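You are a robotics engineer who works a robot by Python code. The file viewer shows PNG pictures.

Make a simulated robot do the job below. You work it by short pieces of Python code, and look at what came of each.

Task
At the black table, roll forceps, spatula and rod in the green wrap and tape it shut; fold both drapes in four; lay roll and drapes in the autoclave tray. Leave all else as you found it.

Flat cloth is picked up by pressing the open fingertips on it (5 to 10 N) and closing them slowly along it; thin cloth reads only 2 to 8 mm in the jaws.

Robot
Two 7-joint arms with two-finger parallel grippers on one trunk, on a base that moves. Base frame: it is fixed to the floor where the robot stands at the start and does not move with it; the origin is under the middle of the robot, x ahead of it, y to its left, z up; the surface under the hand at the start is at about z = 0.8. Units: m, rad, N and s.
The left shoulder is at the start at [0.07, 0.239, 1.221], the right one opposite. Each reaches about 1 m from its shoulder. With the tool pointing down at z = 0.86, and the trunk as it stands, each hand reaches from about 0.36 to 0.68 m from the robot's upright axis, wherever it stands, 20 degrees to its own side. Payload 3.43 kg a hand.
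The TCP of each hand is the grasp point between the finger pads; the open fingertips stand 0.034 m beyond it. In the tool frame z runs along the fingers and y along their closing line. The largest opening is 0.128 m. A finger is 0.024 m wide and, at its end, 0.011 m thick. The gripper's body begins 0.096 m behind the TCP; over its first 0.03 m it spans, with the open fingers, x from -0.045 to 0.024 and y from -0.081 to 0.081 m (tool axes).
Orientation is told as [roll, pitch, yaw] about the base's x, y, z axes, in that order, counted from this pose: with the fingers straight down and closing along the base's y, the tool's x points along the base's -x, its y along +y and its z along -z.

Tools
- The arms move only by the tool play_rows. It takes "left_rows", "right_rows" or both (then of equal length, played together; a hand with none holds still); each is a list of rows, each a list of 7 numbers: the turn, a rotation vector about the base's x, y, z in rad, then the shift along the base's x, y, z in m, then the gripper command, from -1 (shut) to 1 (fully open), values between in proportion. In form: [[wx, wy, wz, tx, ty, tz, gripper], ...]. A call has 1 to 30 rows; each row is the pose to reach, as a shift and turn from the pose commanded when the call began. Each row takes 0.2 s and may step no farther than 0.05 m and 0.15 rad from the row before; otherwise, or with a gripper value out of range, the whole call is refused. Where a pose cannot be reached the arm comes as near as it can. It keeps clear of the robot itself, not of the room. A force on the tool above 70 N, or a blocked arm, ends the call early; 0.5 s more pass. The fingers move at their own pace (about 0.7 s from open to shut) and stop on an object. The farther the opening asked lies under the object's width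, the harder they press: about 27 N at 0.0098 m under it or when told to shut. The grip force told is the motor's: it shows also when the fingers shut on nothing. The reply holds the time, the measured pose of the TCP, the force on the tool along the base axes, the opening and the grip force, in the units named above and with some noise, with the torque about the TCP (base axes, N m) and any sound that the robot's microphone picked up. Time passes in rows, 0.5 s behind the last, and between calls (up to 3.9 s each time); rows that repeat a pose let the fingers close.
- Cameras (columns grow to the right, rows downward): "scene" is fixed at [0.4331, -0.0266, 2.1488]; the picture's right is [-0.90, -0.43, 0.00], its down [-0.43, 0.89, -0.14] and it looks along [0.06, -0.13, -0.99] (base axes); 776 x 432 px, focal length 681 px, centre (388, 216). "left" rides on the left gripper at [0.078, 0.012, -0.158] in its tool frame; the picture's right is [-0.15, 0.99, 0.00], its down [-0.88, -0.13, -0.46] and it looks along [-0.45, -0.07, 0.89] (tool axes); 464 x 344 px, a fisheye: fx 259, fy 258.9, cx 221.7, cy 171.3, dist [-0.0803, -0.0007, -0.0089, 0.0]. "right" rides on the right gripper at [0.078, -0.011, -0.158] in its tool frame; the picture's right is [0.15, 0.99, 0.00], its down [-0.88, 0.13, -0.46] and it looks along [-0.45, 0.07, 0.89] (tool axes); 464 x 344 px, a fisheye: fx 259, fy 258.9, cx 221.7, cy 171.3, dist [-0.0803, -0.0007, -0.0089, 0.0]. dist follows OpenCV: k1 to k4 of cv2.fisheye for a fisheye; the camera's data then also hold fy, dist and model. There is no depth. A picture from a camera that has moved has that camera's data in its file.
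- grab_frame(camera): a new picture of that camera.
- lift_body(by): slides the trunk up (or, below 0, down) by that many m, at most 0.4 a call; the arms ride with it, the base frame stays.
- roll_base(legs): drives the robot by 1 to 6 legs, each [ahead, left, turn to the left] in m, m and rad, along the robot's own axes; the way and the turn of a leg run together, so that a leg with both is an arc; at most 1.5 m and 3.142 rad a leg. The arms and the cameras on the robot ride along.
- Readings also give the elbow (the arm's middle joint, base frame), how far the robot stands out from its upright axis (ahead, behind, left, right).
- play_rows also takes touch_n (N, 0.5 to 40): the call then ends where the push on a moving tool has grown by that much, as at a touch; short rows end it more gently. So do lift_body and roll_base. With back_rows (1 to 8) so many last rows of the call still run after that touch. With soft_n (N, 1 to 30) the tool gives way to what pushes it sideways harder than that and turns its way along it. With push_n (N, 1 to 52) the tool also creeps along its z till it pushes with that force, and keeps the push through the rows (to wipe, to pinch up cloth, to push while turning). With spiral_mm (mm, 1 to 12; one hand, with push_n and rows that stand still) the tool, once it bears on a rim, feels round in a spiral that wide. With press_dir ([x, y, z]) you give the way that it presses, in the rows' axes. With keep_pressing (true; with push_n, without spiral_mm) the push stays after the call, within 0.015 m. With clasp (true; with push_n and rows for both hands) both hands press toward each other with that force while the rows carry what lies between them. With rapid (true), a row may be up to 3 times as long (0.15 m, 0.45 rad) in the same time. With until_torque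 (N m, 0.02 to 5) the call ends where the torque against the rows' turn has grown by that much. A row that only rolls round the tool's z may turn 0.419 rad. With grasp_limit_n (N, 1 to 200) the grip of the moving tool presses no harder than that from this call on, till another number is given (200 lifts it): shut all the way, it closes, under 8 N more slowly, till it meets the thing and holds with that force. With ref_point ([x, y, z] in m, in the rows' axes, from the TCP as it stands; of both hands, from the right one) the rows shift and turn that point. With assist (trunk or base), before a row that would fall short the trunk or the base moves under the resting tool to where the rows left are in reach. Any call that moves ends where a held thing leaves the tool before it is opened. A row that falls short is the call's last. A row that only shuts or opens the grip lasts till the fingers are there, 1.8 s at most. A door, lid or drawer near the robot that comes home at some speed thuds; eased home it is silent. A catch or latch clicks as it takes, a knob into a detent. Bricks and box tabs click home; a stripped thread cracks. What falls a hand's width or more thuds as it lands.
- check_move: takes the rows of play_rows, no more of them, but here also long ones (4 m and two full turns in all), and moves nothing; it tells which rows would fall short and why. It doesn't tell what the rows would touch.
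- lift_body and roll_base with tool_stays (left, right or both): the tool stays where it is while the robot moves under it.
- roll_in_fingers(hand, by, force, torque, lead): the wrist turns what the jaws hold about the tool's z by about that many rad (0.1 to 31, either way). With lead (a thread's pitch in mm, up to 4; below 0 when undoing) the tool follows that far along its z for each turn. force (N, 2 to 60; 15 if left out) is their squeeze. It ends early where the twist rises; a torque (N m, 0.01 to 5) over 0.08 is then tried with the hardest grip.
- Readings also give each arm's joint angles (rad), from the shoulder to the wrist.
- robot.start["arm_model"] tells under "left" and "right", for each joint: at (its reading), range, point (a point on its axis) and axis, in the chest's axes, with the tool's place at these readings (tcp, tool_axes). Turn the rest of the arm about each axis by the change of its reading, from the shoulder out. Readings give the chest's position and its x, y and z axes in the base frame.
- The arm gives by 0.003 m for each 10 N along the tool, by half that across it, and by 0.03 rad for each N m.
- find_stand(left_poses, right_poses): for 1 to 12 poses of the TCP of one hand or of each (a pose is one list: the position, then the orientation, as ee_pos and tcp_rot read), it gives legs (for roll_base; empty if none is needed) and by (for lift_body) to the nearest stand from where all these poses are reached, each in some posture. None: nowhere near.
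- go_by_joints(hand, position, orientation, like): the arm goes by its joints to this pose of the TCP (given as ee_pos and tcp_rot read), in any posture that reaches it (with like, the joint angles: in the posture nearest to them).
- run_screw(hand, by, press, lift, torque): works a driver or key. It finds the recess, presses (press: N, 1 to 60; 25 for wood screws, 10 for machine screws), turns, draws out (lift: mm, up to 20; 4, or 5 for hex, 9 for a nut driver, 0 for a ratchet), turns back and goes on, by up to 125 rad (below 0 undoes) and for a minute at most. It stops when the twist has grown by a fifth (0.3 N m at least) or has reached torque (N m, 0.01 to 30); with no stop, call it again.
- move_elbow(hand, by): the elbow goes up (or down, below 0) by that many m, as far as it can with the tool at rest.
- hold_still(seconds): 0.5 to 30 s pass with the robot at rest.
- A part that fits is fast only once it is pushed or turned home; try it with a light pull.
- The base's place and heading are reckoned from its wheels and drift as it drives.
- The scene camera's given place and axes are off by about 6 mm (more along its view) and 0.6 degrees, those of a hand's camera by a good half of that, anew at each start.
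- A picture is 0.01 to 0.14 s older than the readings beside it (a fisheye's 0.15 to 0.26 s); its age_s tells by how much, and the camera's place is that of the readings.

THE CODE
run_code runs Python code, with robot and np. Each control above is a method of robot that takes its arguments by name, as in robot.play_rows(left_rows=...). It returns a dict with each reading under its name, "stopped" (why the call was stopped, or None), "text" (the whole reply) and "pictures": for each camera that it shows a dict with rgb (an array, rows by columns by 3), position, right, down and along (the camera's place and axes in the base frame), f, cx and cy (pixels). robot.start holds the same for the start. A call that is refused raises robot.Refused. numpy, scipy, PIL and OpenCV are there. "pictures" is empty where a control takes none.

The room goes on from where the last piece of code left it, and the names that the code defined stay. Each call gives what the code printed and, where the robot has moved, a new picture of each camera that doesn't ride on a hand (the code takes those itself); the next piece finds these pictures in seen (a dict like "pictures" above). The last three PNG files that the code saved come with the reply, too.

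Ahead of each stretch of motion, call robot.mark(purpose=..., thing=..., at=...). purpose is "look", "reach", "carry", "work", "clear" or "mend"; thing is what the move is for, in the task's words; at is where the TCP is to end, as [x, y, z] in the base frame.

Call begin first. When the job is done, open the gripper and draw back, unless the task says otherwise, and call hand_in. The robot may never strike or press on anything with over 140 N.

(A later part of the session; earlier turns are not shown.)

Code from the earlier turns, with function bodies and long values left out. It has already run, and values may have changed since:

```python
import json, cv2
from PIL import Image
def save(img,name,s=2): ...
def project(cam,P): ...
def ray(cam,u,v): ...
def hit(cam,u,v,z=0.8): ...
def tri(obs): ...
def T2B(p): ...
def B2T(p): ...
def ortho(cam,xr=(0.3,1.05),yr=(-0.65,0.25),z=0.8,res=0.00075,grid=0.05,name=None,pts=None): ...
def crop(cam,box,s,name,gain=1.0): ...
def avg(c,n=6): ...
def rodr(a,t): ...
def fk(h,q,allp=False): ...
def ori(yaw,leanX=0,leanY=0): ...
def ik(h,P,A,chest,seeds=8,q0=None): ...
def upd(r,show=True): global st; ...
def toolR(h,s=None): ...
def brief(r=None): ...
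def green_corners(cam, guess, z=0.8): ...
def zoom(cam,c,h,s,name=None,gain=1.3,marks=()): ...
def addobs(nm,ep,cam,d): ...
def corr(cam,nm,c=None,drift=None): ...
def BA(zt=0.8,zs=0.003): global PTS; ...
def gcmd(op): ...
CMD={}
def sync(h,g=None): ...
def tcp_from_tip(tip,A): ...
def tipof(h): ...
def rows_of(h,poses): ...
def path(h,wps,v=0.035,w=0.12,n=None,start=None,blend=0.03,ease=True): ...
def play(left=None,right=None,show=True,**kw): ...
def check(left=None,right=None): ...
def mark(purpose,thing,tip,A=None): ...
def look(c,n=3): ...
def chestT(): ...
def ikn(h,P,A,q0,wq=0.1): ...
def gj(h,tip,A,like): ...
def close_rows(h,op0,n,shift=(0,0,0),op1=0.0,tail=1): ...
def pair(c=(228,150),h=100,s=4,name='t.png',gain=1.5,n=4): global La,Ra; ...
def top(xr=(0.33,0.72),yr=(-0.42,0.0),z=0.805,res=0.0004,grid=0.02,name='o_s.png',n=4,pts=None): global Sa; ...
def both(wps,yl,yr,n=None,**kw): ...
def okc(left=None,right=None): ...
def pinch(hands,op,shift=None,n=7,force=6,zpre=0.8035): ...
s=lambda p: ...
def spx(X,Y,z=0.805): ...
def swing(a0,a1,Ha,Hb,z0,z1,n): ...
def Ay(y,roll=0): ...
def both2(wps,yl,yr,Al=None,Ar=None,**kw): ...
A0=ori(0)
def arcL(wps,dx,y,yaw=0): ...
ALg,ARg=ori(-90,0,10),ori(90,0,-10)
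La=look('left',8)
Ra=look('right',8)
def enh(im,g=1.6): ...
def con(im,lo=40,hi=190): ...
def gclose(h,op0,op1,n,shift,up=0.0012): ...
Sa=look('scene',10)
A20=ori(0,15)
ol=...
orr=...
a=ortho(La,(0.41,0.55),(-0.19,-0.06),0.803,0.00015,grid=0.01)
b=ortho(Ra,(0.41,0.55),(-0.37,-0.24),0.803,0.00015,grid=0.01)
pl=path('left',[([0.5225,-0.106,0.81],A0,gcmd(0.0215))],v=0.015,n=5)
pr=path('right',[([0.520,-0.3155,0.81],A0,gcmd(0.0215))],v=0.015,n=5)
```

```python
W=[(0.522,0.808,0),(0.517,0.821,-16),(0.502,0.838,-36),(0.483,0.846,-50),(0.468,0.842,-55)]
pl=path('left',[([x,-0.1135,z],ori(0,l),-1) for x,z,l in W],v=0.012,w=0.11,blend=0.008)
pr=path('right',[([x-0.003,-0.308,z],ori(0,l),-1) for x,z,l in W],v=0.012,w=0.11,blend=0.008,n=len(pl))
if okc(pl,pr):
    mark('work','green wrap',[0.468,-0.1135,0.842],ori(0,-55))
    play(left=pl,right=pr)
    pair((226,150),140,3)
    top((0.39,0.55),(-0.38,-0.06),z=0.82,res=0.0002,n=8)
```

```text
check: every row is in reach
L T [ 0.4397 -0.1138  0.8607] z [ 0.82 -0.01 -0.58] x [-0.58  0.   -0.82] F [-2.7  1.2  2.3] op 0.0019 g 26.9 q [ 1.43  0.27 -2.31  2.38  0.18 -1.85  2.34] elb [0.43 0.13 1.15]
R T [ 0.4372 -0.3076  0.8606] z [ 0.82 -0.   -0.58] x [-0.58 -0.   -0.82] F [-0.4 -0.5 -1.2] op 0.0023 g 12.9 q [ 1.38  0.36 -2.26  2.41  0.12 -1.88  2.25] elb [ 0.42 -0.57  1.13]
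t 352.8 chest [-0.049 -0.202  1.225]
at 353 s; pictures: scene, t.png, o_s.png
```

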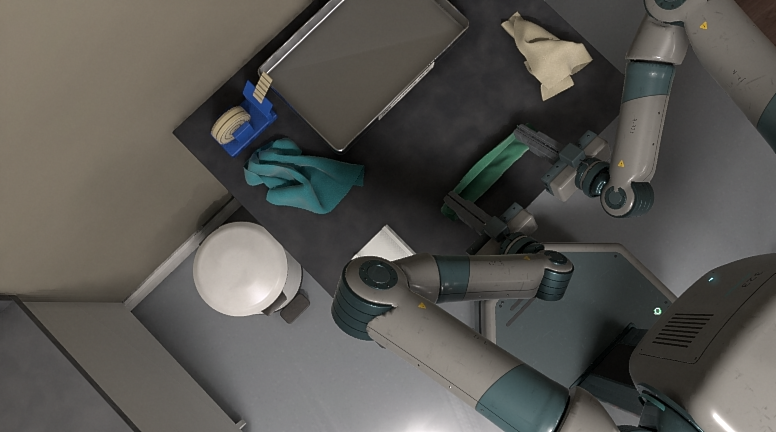

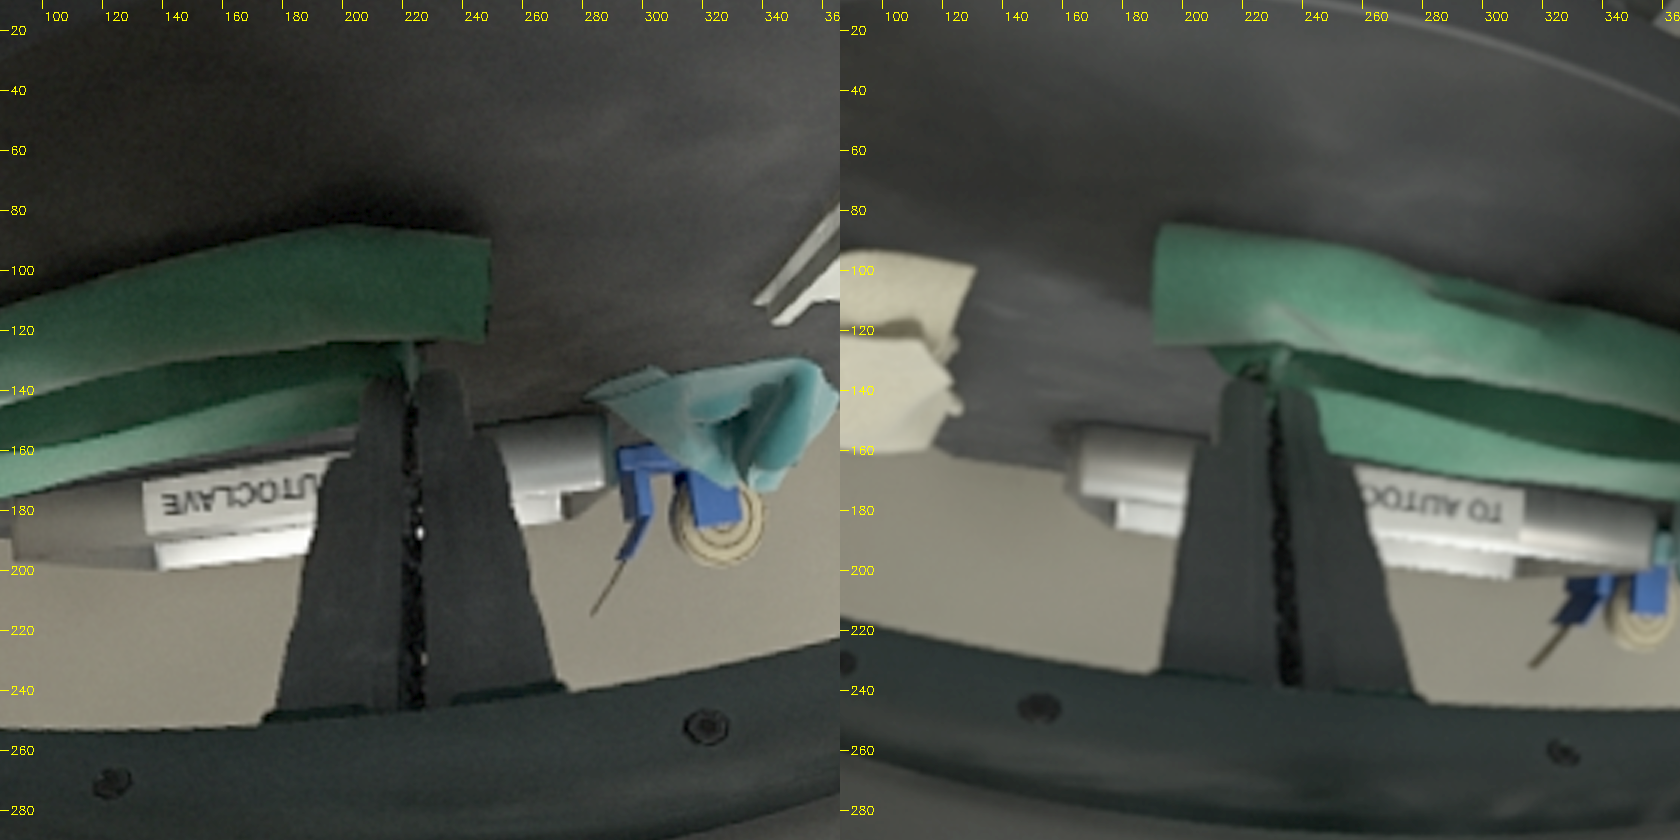

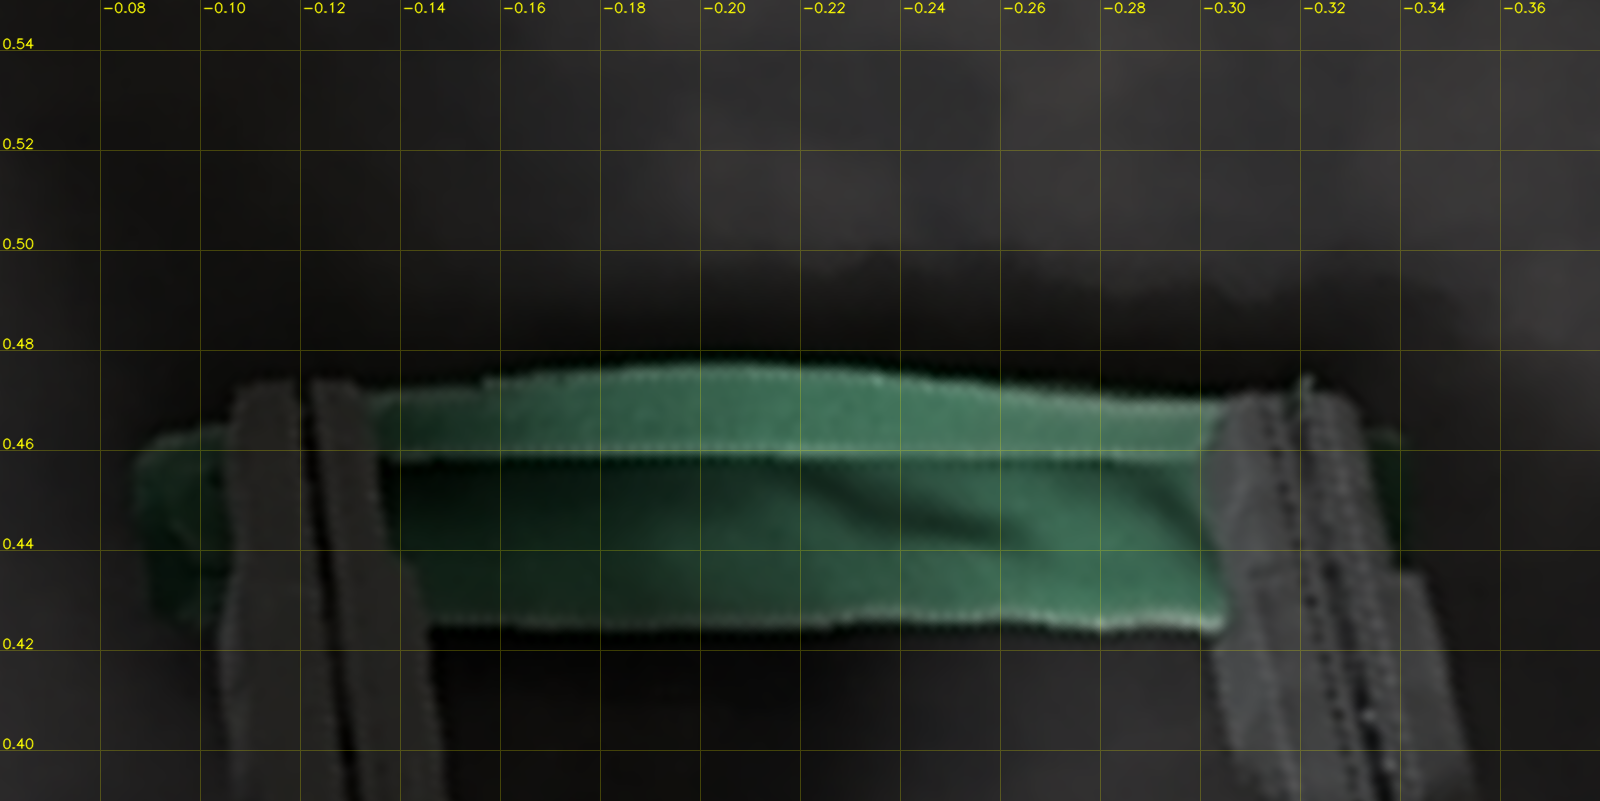

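```python
Ltape2,Rtape2=La,Ra
def hitX(cam,u,v,X):
    d=B2T(ray(cam,u,v));p=B2T(np.asarray(cam['position']));return p+d*(X-p[0])/d[0]
def front(cam,X,yr=(-0.37,-0.06),zr=(0.79,0.86),res=0.00017,grid=0.01):
    zs=np.arange(zr[1],zr[0],-res);ys=np.arange(yr[1],yr[0],-res)
    Z,Y=np.meshgrid(zs,ys,indexing='ij');Pt=np.stack([np.full_like(Z,X),Y,Z],-1)
    uv=project(cam,T2B(Pt)).astype(np.float32);im=con(cv2.remap(np.ascontiguousarray(cam['rgb']),uv[...,0],uv[...,1],cv2.INTER_CUBIC),10,190)
    ov=im.copy()
    for z in np.arange(np.ceil(zr[0]/grid)*grid,zr[1],grid):
        r=int(round((zr[1]-z)/res));cv2.line(ov,(0,r),(im.shape[1],r),(255,255,0),1);cv2.putText(im,'%.2f'%z,(2,r-2),0,0.45,(255,255,0),1);cv2.putText(ov,'%.2f'%z,(2,r-2),0,0.45,(255,255,0),1)
    for y in np.arange(np.ceil(yr[0]/grid/2)*grid*2,yr[1],grid*2):
        c=int(round((yr[1]-y)/res));cv2.line(ov,(c,0),(c,im.shape[0]),(255,255,0),1);cv2.putText(im,'%.2f'%y,(c+2,12),0,0.45,(255,255,0),1);cv2.putText(ov,'%.2f'%y,(c+2,12),0,0.45,(255,255,0),1)
    return cv2.addWeighted(ov,0.25,im,0.75,0)
Image.fromarray(np.vstack([front(La,0.457),front(Ra,0.457)])).save('o_l.png')
print(B2T(np.array(La['position'])),B2T(np.array(Ra['position'])))
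Image.fromarray(np.hstack([zoom(La,(300,190),32,12,gain=1.3),zoom(Ra,(335,212),32,12,gain=1.3)])).save('t.png')
zoom(Sa,(258,95),32,14,'c1.png')
```

```text
[ 0.27190131 -0.10289398  0.88695483] [ 0.26130315 -0.32430517  0.88764796]
at 353 s; pictures: o_l.png, t.png, c1.png
```

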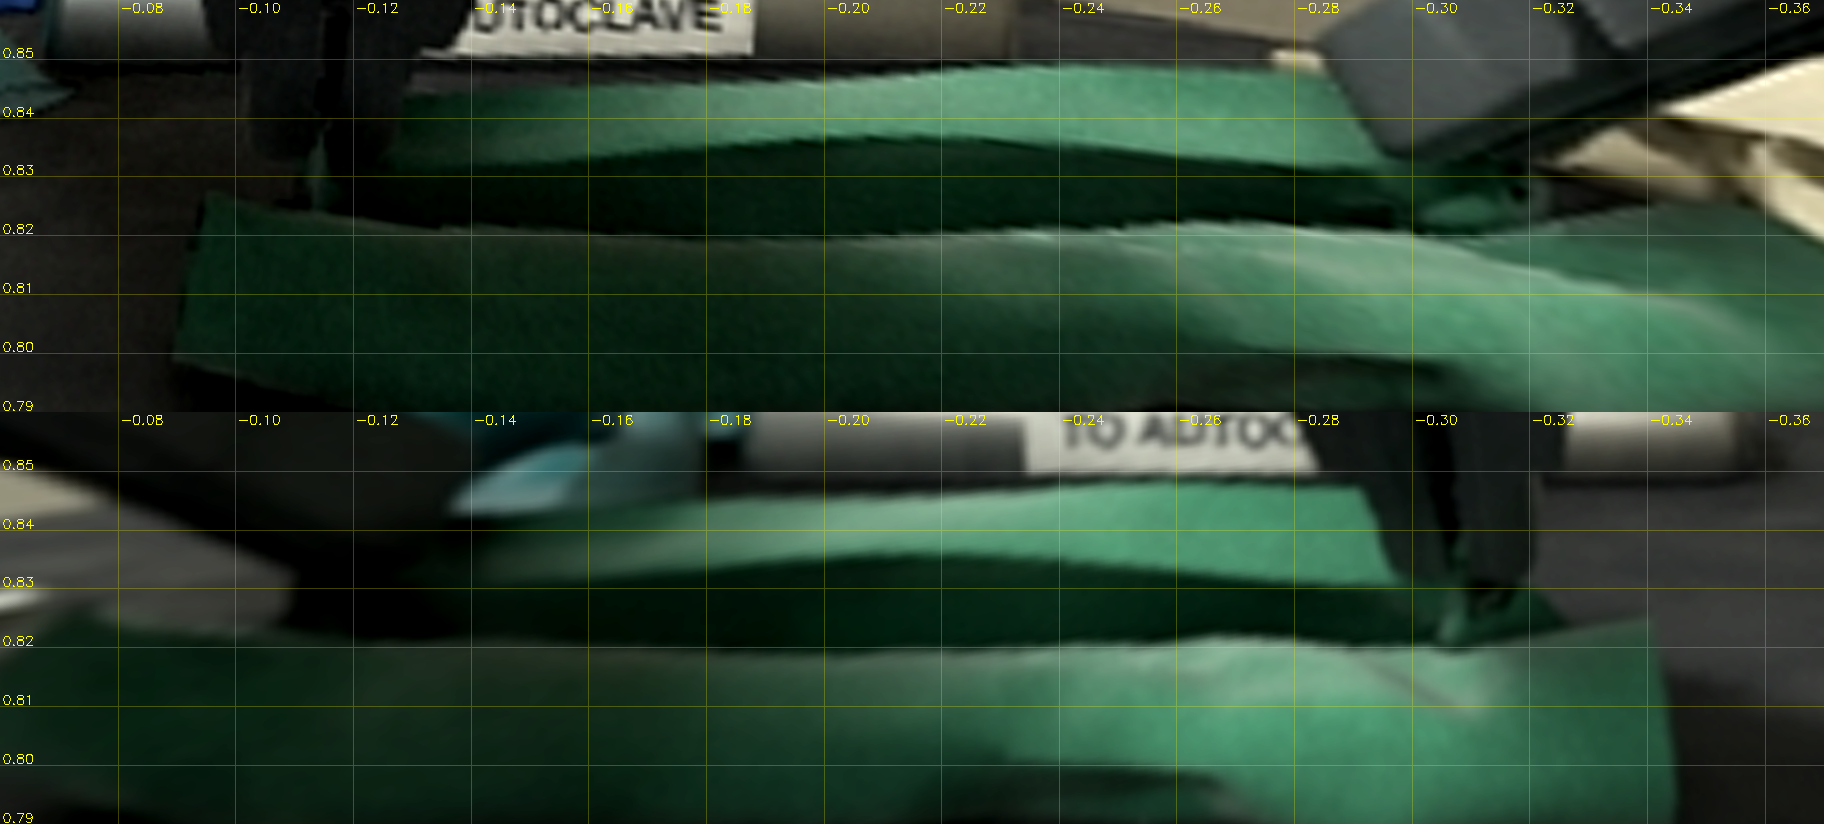

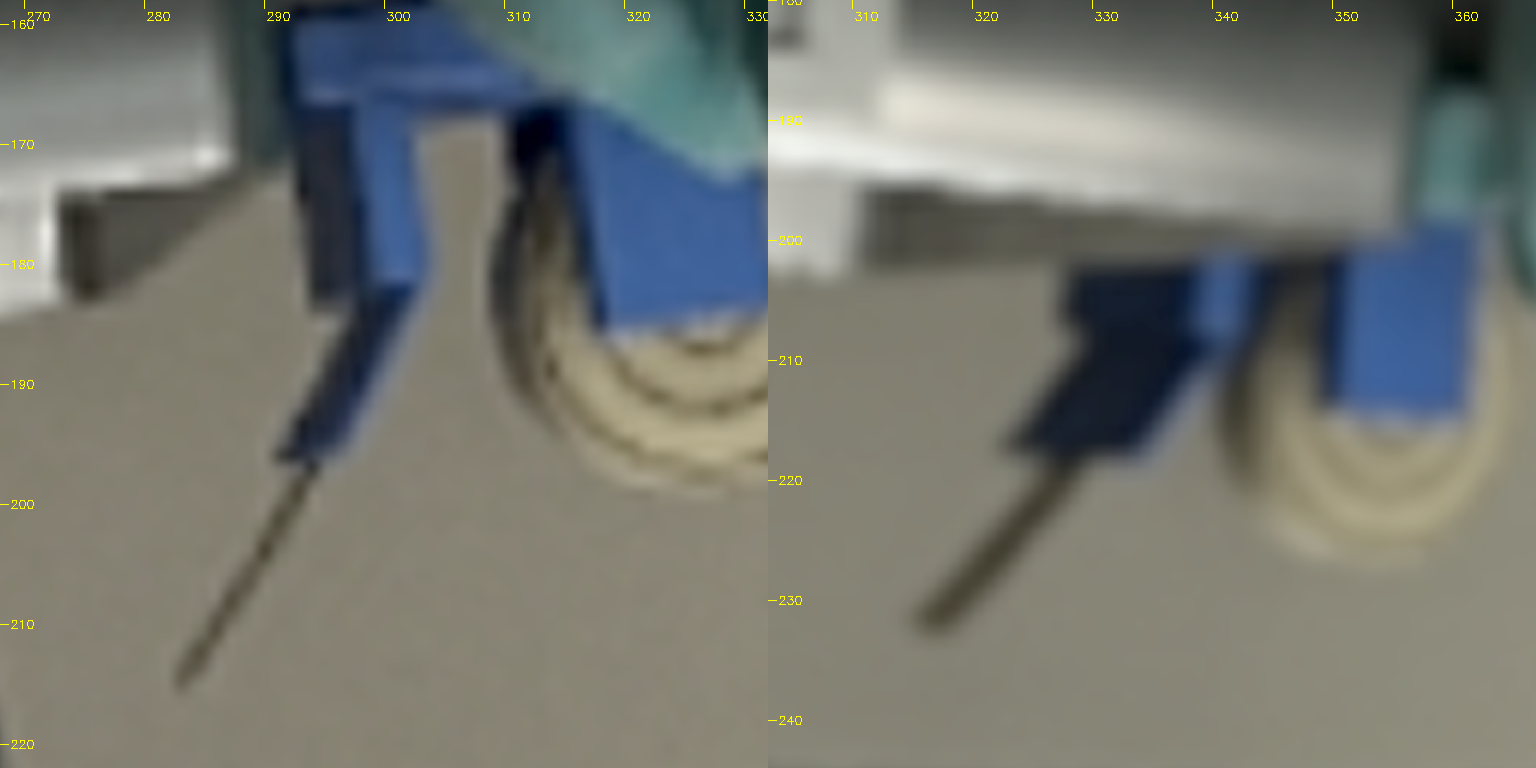

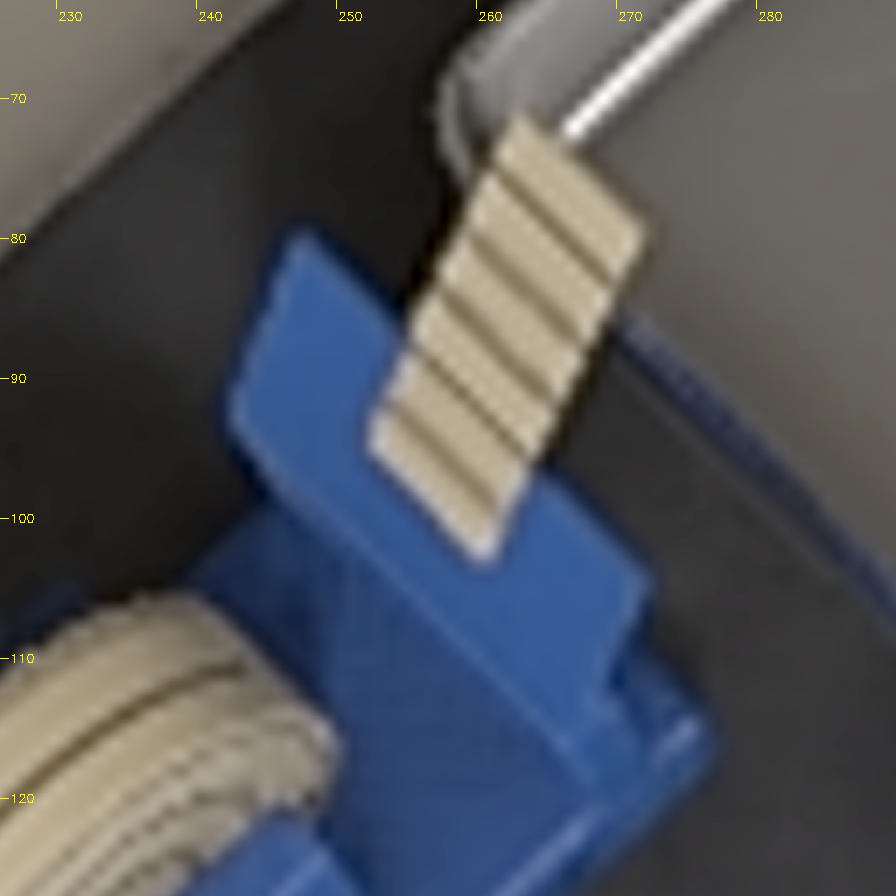

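```python
p,e=tri([(La,283.2,215.3),(Ra,316.6,232.5),(Sa,267.7,75.0)]);TE=B2T(p);print('free end',TE.round(4),e)
p,e=tri([(La,293.8,196.5),(Ra,327.7,218.3),(Sa,259.8,90.8)]);TP=B2T(p);print('plate edge',TP.round(4),e)
d=TE-TP;print(np.linalg.norm(d),np.degrees(np.arctan2(d[2],-d[1])))
# stuck end on the same plane
def hitplane(cam,u,v,p0,n):
    dd=B2T(ray(cam,u,v));pp=B2T(np.asarray(cam['position']));return pp+dd*((p0-pp)@n)/(dd@n)
nrm=np.cross(d,[1,0,0]);nrm/=np.linalg.norm(nrm)
for u,v in ((263,71),(272.5,79),(252,94.5),(260.7,103.5)): print(hitplane(Sa,u,v,TE,nrm).round(4))
```

```text
free end [ 0.8635 -0.0227  0.9212] [array([ 0.4, -0.1]), array([-0.1,  0. ]), array([ 0.3, -0.2])]
plate edge [0.8651 0.0066 0.8821] [array([-0.1,  0.1]), array([-0.2, -0. ]), array([-0.2,  0.4])]
0.048908771187279015 53.17920573103447
[ 0.876  -0.0213  0.9194]
[ 0.8513 -0.0231  0.9218]
[0.8772 0.0202 0.864 ]
[0.8522 0.0204 0.8637]
at 353 s; pictures: none, as the robot has not moved
```

```python
A55=ori(0,-55);A25=ori(0,25)
pl=path('left',[([0.461,-0.1135,0.836],A55,-1)],n=3)
pr=path('right',[([0.458,-0.308,0.836],A55,-1)],n=3)
c=pr[-1][0]
pr+=[(c,A55,gcmd(0.010)),(c,A55,gcmd(0.018)),(c+[-0.003,0,0.003],A55,gcmd(0.02))]
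pr+=path('right',[([0.452,-0.308,0.862],ori(0,-40),gcmd(0.025)),([0.485,-0.27,0.872],ori(0,-5),gcmd(0.05)),([0.505,-0.238,0.842],A25,gcmd(0.07))],start=s(pr),w=0.125)
pl+=[pl[-1]]*(len(pr)-len(pl))
if okc(pl,pr):
    mark('work','green wrap',[0.505,-0.238,0.842],A25)
    play(left=pl,right=pr)
    pair((226,140),140,3)
    Image.fromarray(front(La,0.457)).save('o_l.png')
    top((0.39,0.55),(-0.38,-0.06),z=0.82,res=0.0002,n=8)
```

```text
check: every row is in reach
L T [ 0.4327 -0.1131  0.8553] z [ 0.82 -0.01 -0.58] x [-0.58  0.   -0.82] F [-2.7  1.3  2.6] op 0.0019 g 27.3 q [ 1.42  0.26 -2.33  2.38  0.16 -1.87  2.35] elb [0.43 0.13 1.14]
R T [ 0.5194 -0.2379  0.8716] z [-0.43 -0.   -0.9 ] x [-0.9  -0.    0.43] F [0.  0.5 0.6] op 0.0692 g 0.0 q [ 1.48  0.25 -1.8   1.32  1.93 -1.52  1.03] elb [ 0.44 -0.51  1.18]
t 362.4 chest [-0.048 -0.202  1.226]
at 362 s; pictures: scene, t.png, o_l.png, o_s.png
```

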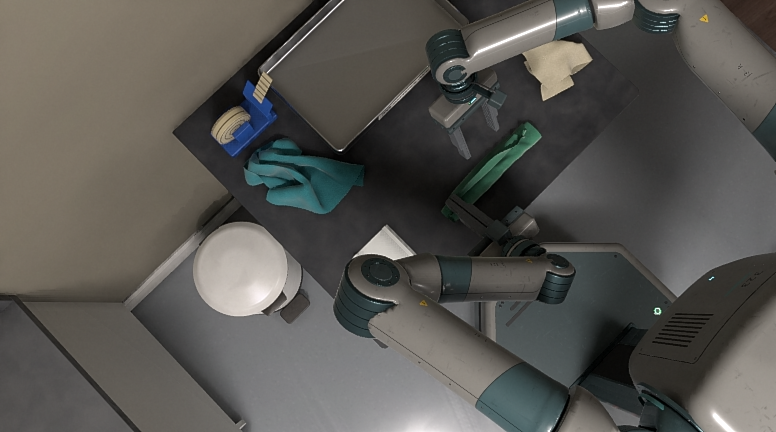

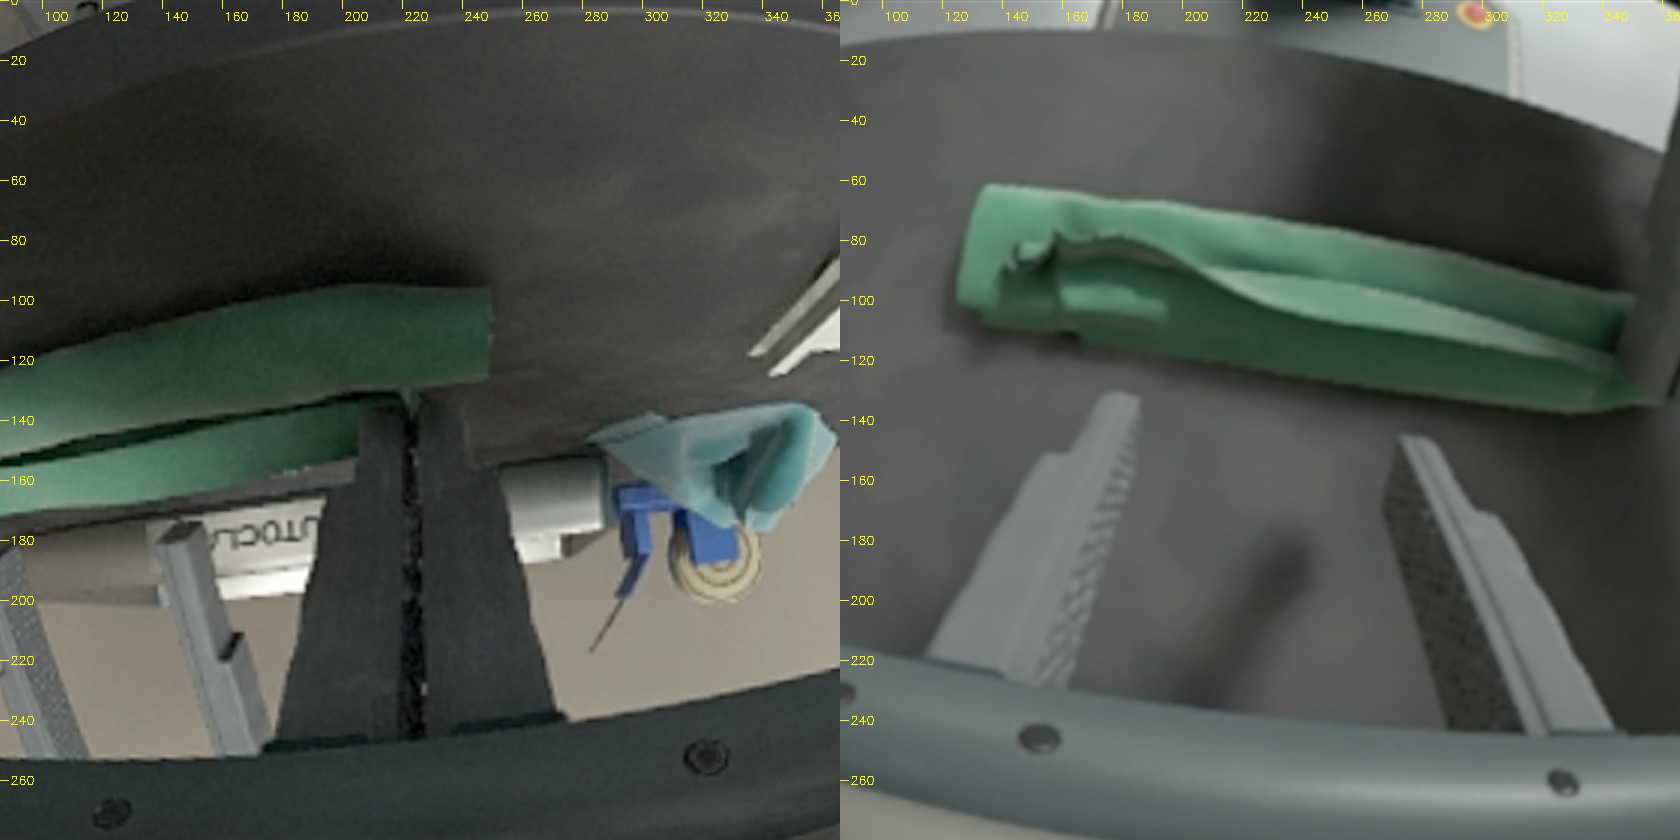

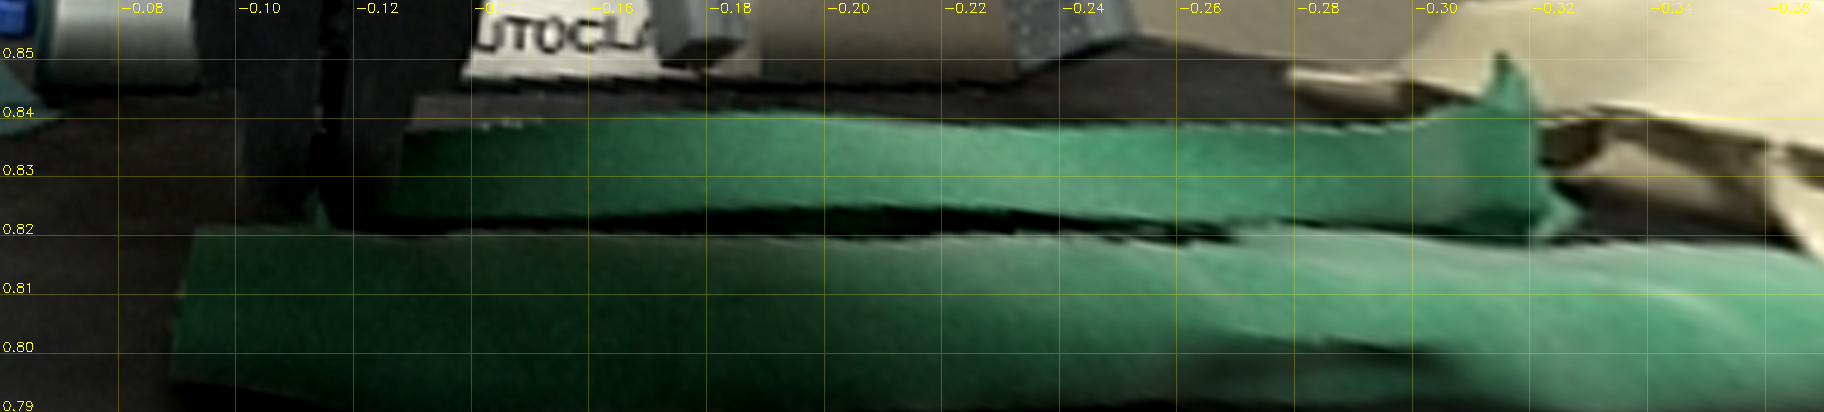

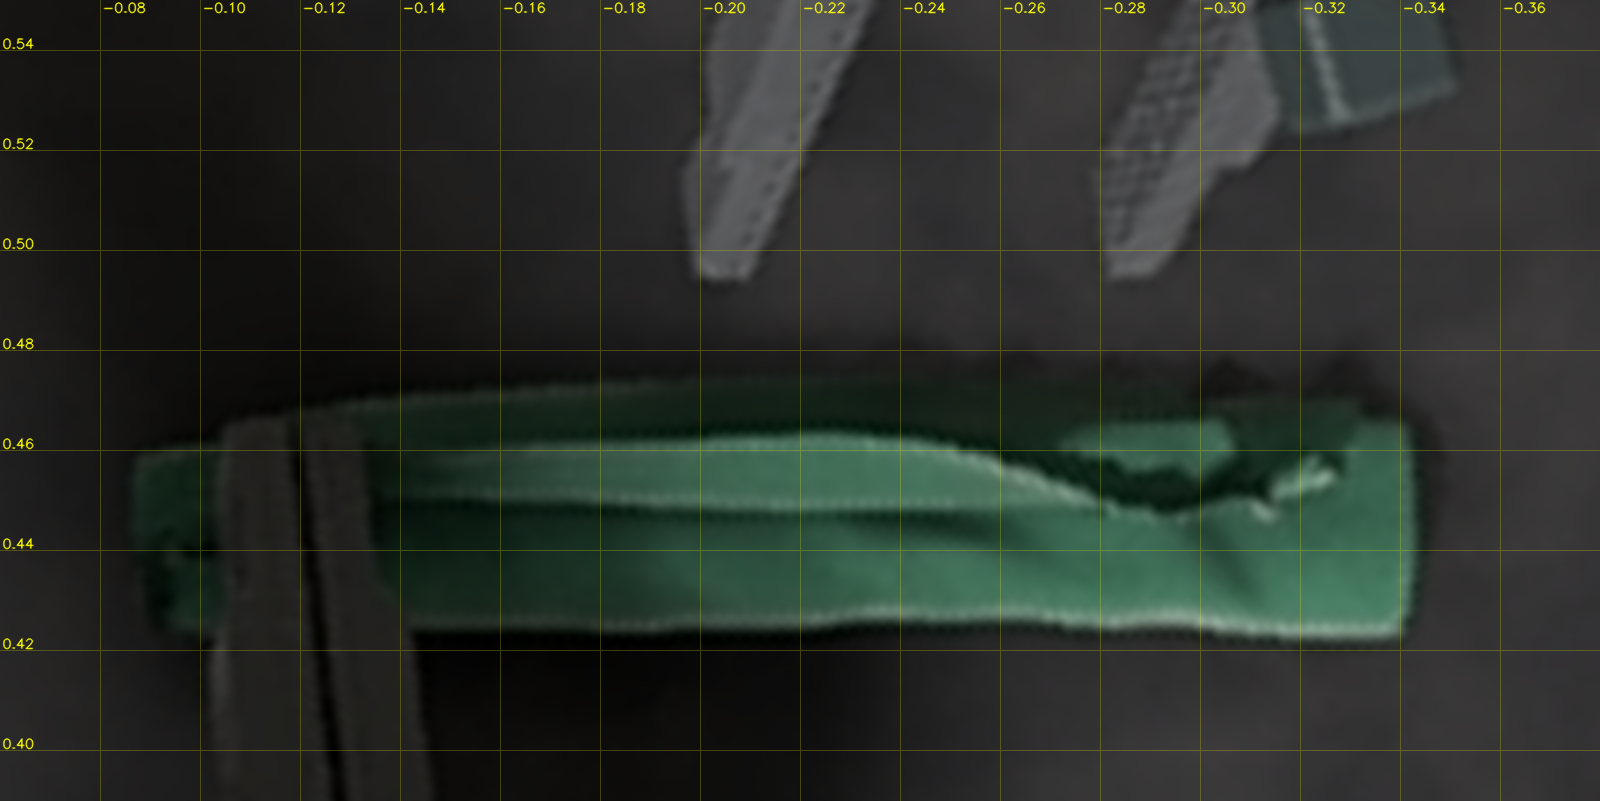

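```python
A12=ori(0,12)
pr=path('right',[([0.492,-0.236,0.827],A12,None),([0.46,-0.236,0.8255],A12,None),([0.441,-0.236,0.8245],ori(0,3),None),([0.439,-0.236,0.820],A0,None)],v=0.010,w=0.08,blend=0.006)
if okc(None,pr):
    mark('work','green wrap',[0.439,-0.236,0.82],A0)
    play(right=pr)
    pair((226,140),140,3)
    Image.fromarray(front(La,0.44)).save('o_l.png')
    top((0.39,0.55),(-0.38,-0.06),z=0.82,res=0.0002,n=8)
```

```text
check: every row is in reach
L T [ 0.4327 -0.1134  0.8552] z [ 0.82 -0.01 -0.58] x [-0.58  0.   -0.82] F [-3.1  0.7  2.1] op 0.0019 g 27.1 q [ 1.42  0.26 -2.33  2.38  0.16 -1.87  2.35] elb [0.43 0.13 1.14]
R T [ 0.4394 -0.2362  0.8531] z [-0. -0. -1.] x [-1. -0.  0.] F [0.5 0.7 0.3] op 0.0692 g 0.2 q [ 1.56  0.34 -1.94  1.97  1.41 -1.24  1.66] elb [ 0.43 -0.55  1.21]
t 364.9 chest [-0.049 -0.202  1.225]
at 365 s; pictures: scene, t.png, o_l.png, o_s.png
```

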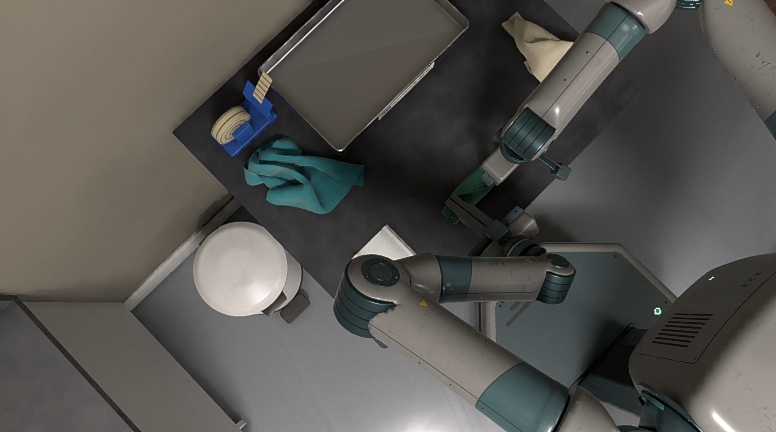

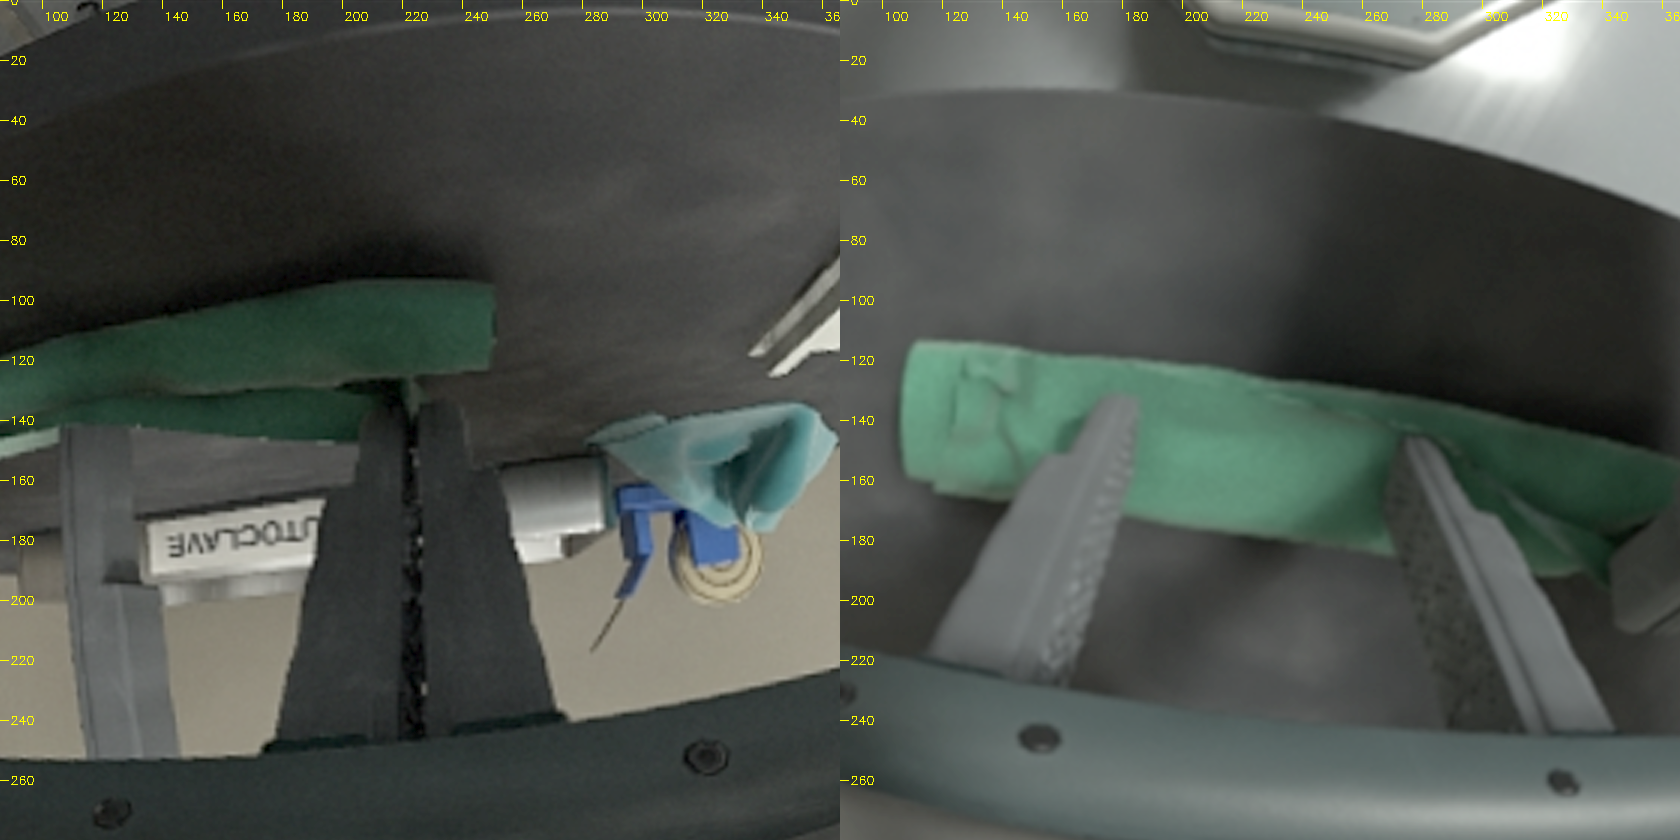

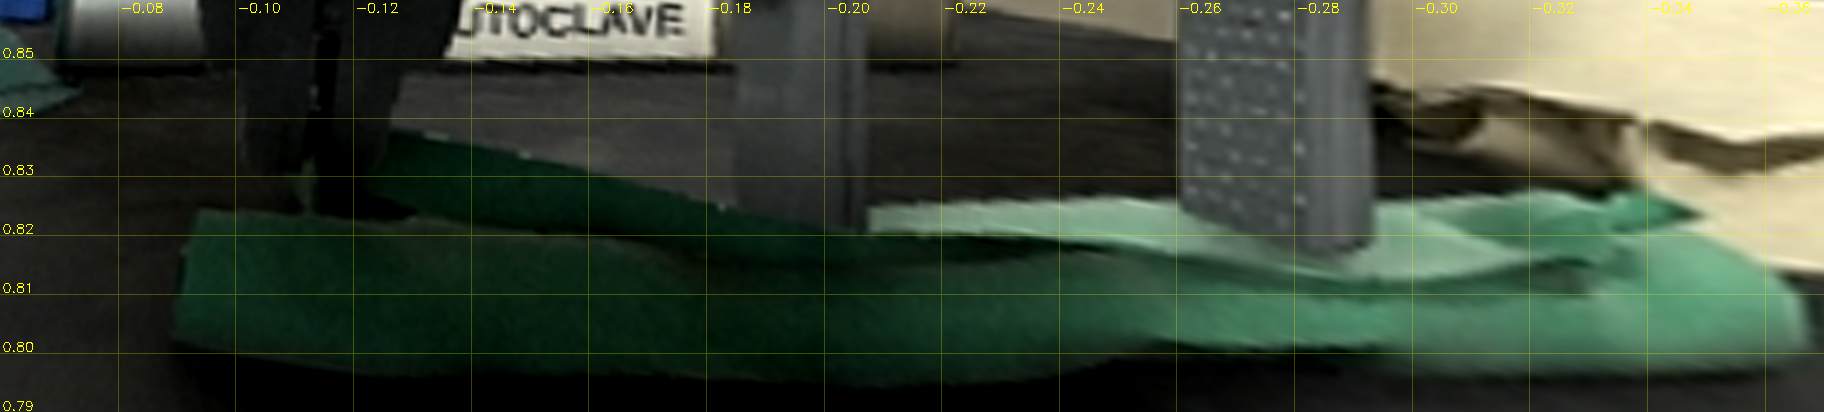

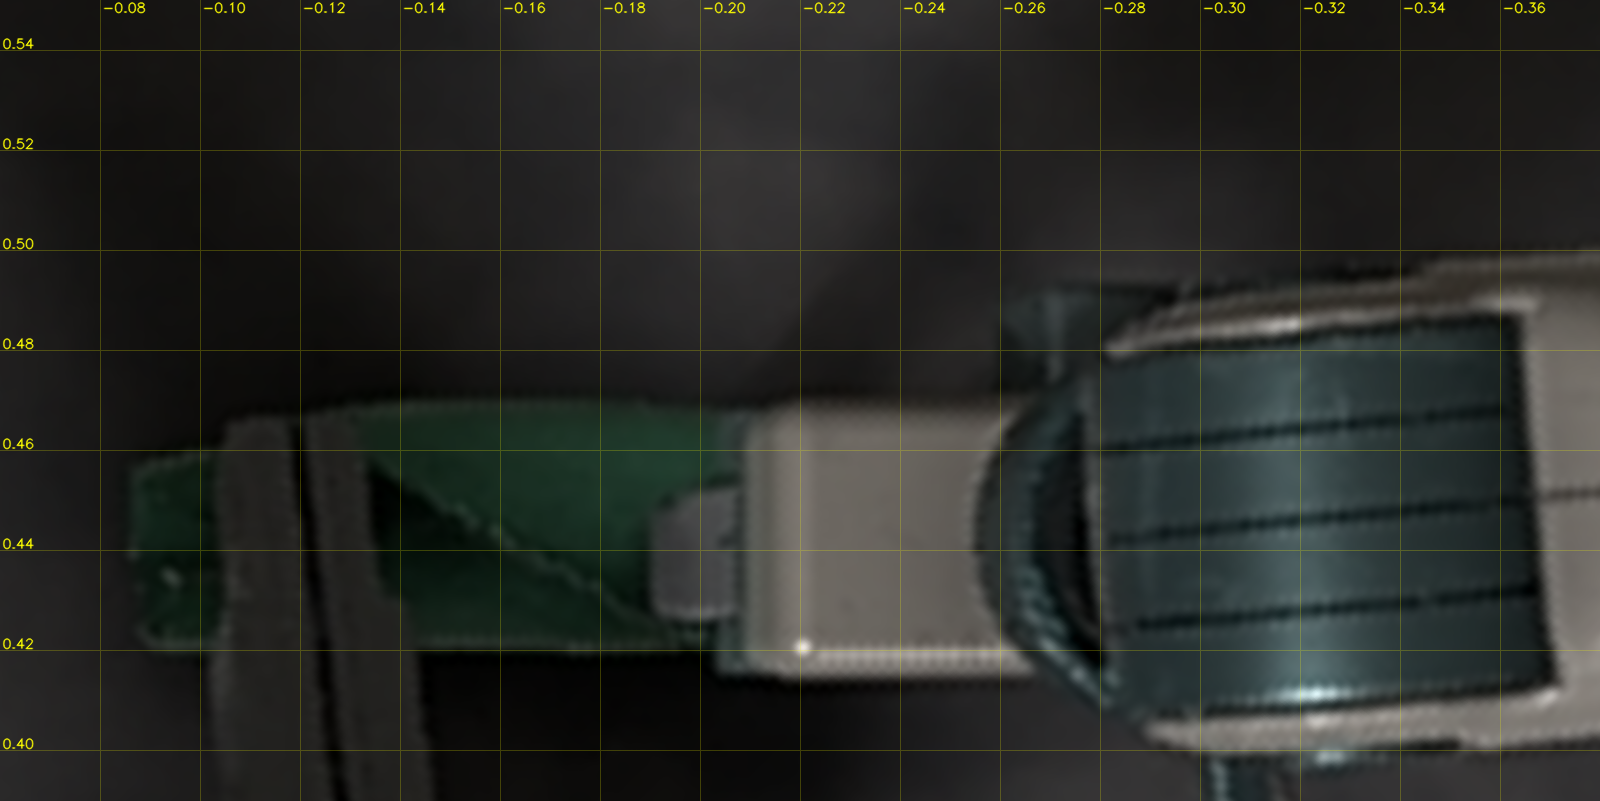

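```python
c=CMD['left']['p']
pl=[(c,A55,gcmd(0.010)),(c,A55,gcmd(0.018)),(c+[-0.004,0,0.002],A55,gcmd(0.02))]
pl+=path('left',[([0.452,-0.11,0.862],ori(0,-42),gcmd(0.022)),([0.495,-0.105,0.875],ori(0,-15),gcmd(0.025))],start=s(pl),w=0.125)
cr=CMD['right']
pr=[(cr['p'],cr['A'],cr['g'])]*3
pr+=path('right',[([0.439,-0.236,0.8165],A0,None),([0.456,-0.236,0.8165],A0,None)],v=0.004,blend=0.002,n=len(pl)-3)
if okc(pl,pr):
    mark('work','green wrap',[0.456,-0.236,0.8165],A0)
    play(left=pl,right=pr)
    pair((226,130),130,3)
    a=ortho(La,(0.40,0.50),(-0.37,-0.06),0.82,0.00017,grid=0.01);b=ortho(Ra,(0.40,0.50),(-0.37,-0.06),0.82,0.00017,grid=0.01)
    Image.fromarray(np.vstack([con(a,20,160),con(b,30,190)])).save('o_l.png')
```

```text
check: every row is in reach
L T [ 0.4858 -0.1053  0.9072] z [ 0.26 -0.01 -0.97] x [-0.97  0.   -0.26] F [-1.6  0.5  0.8] op 0.0239 g 0.0 q [ 1.73  0.46 -2.04  2.12  1.2  -1.19  1.74] elb [0.41 0.2  1.27]
R T [ 0.4559 -0.2358  0.8498] z [-0. -0. -1.] x [-1. -0.  0.] F [-0.8  0.5  1.2] op 0.0692 g 0.1 q [ 1.56  0.34 -1.95  1.91  1.43 -1.22  1.61] elb [ 0.43 -0.55  1.21]
t 367.9 chest [-0.049 -0.202  1.226]
at 368 s; pictures: scene, t.png, o_l.png
```

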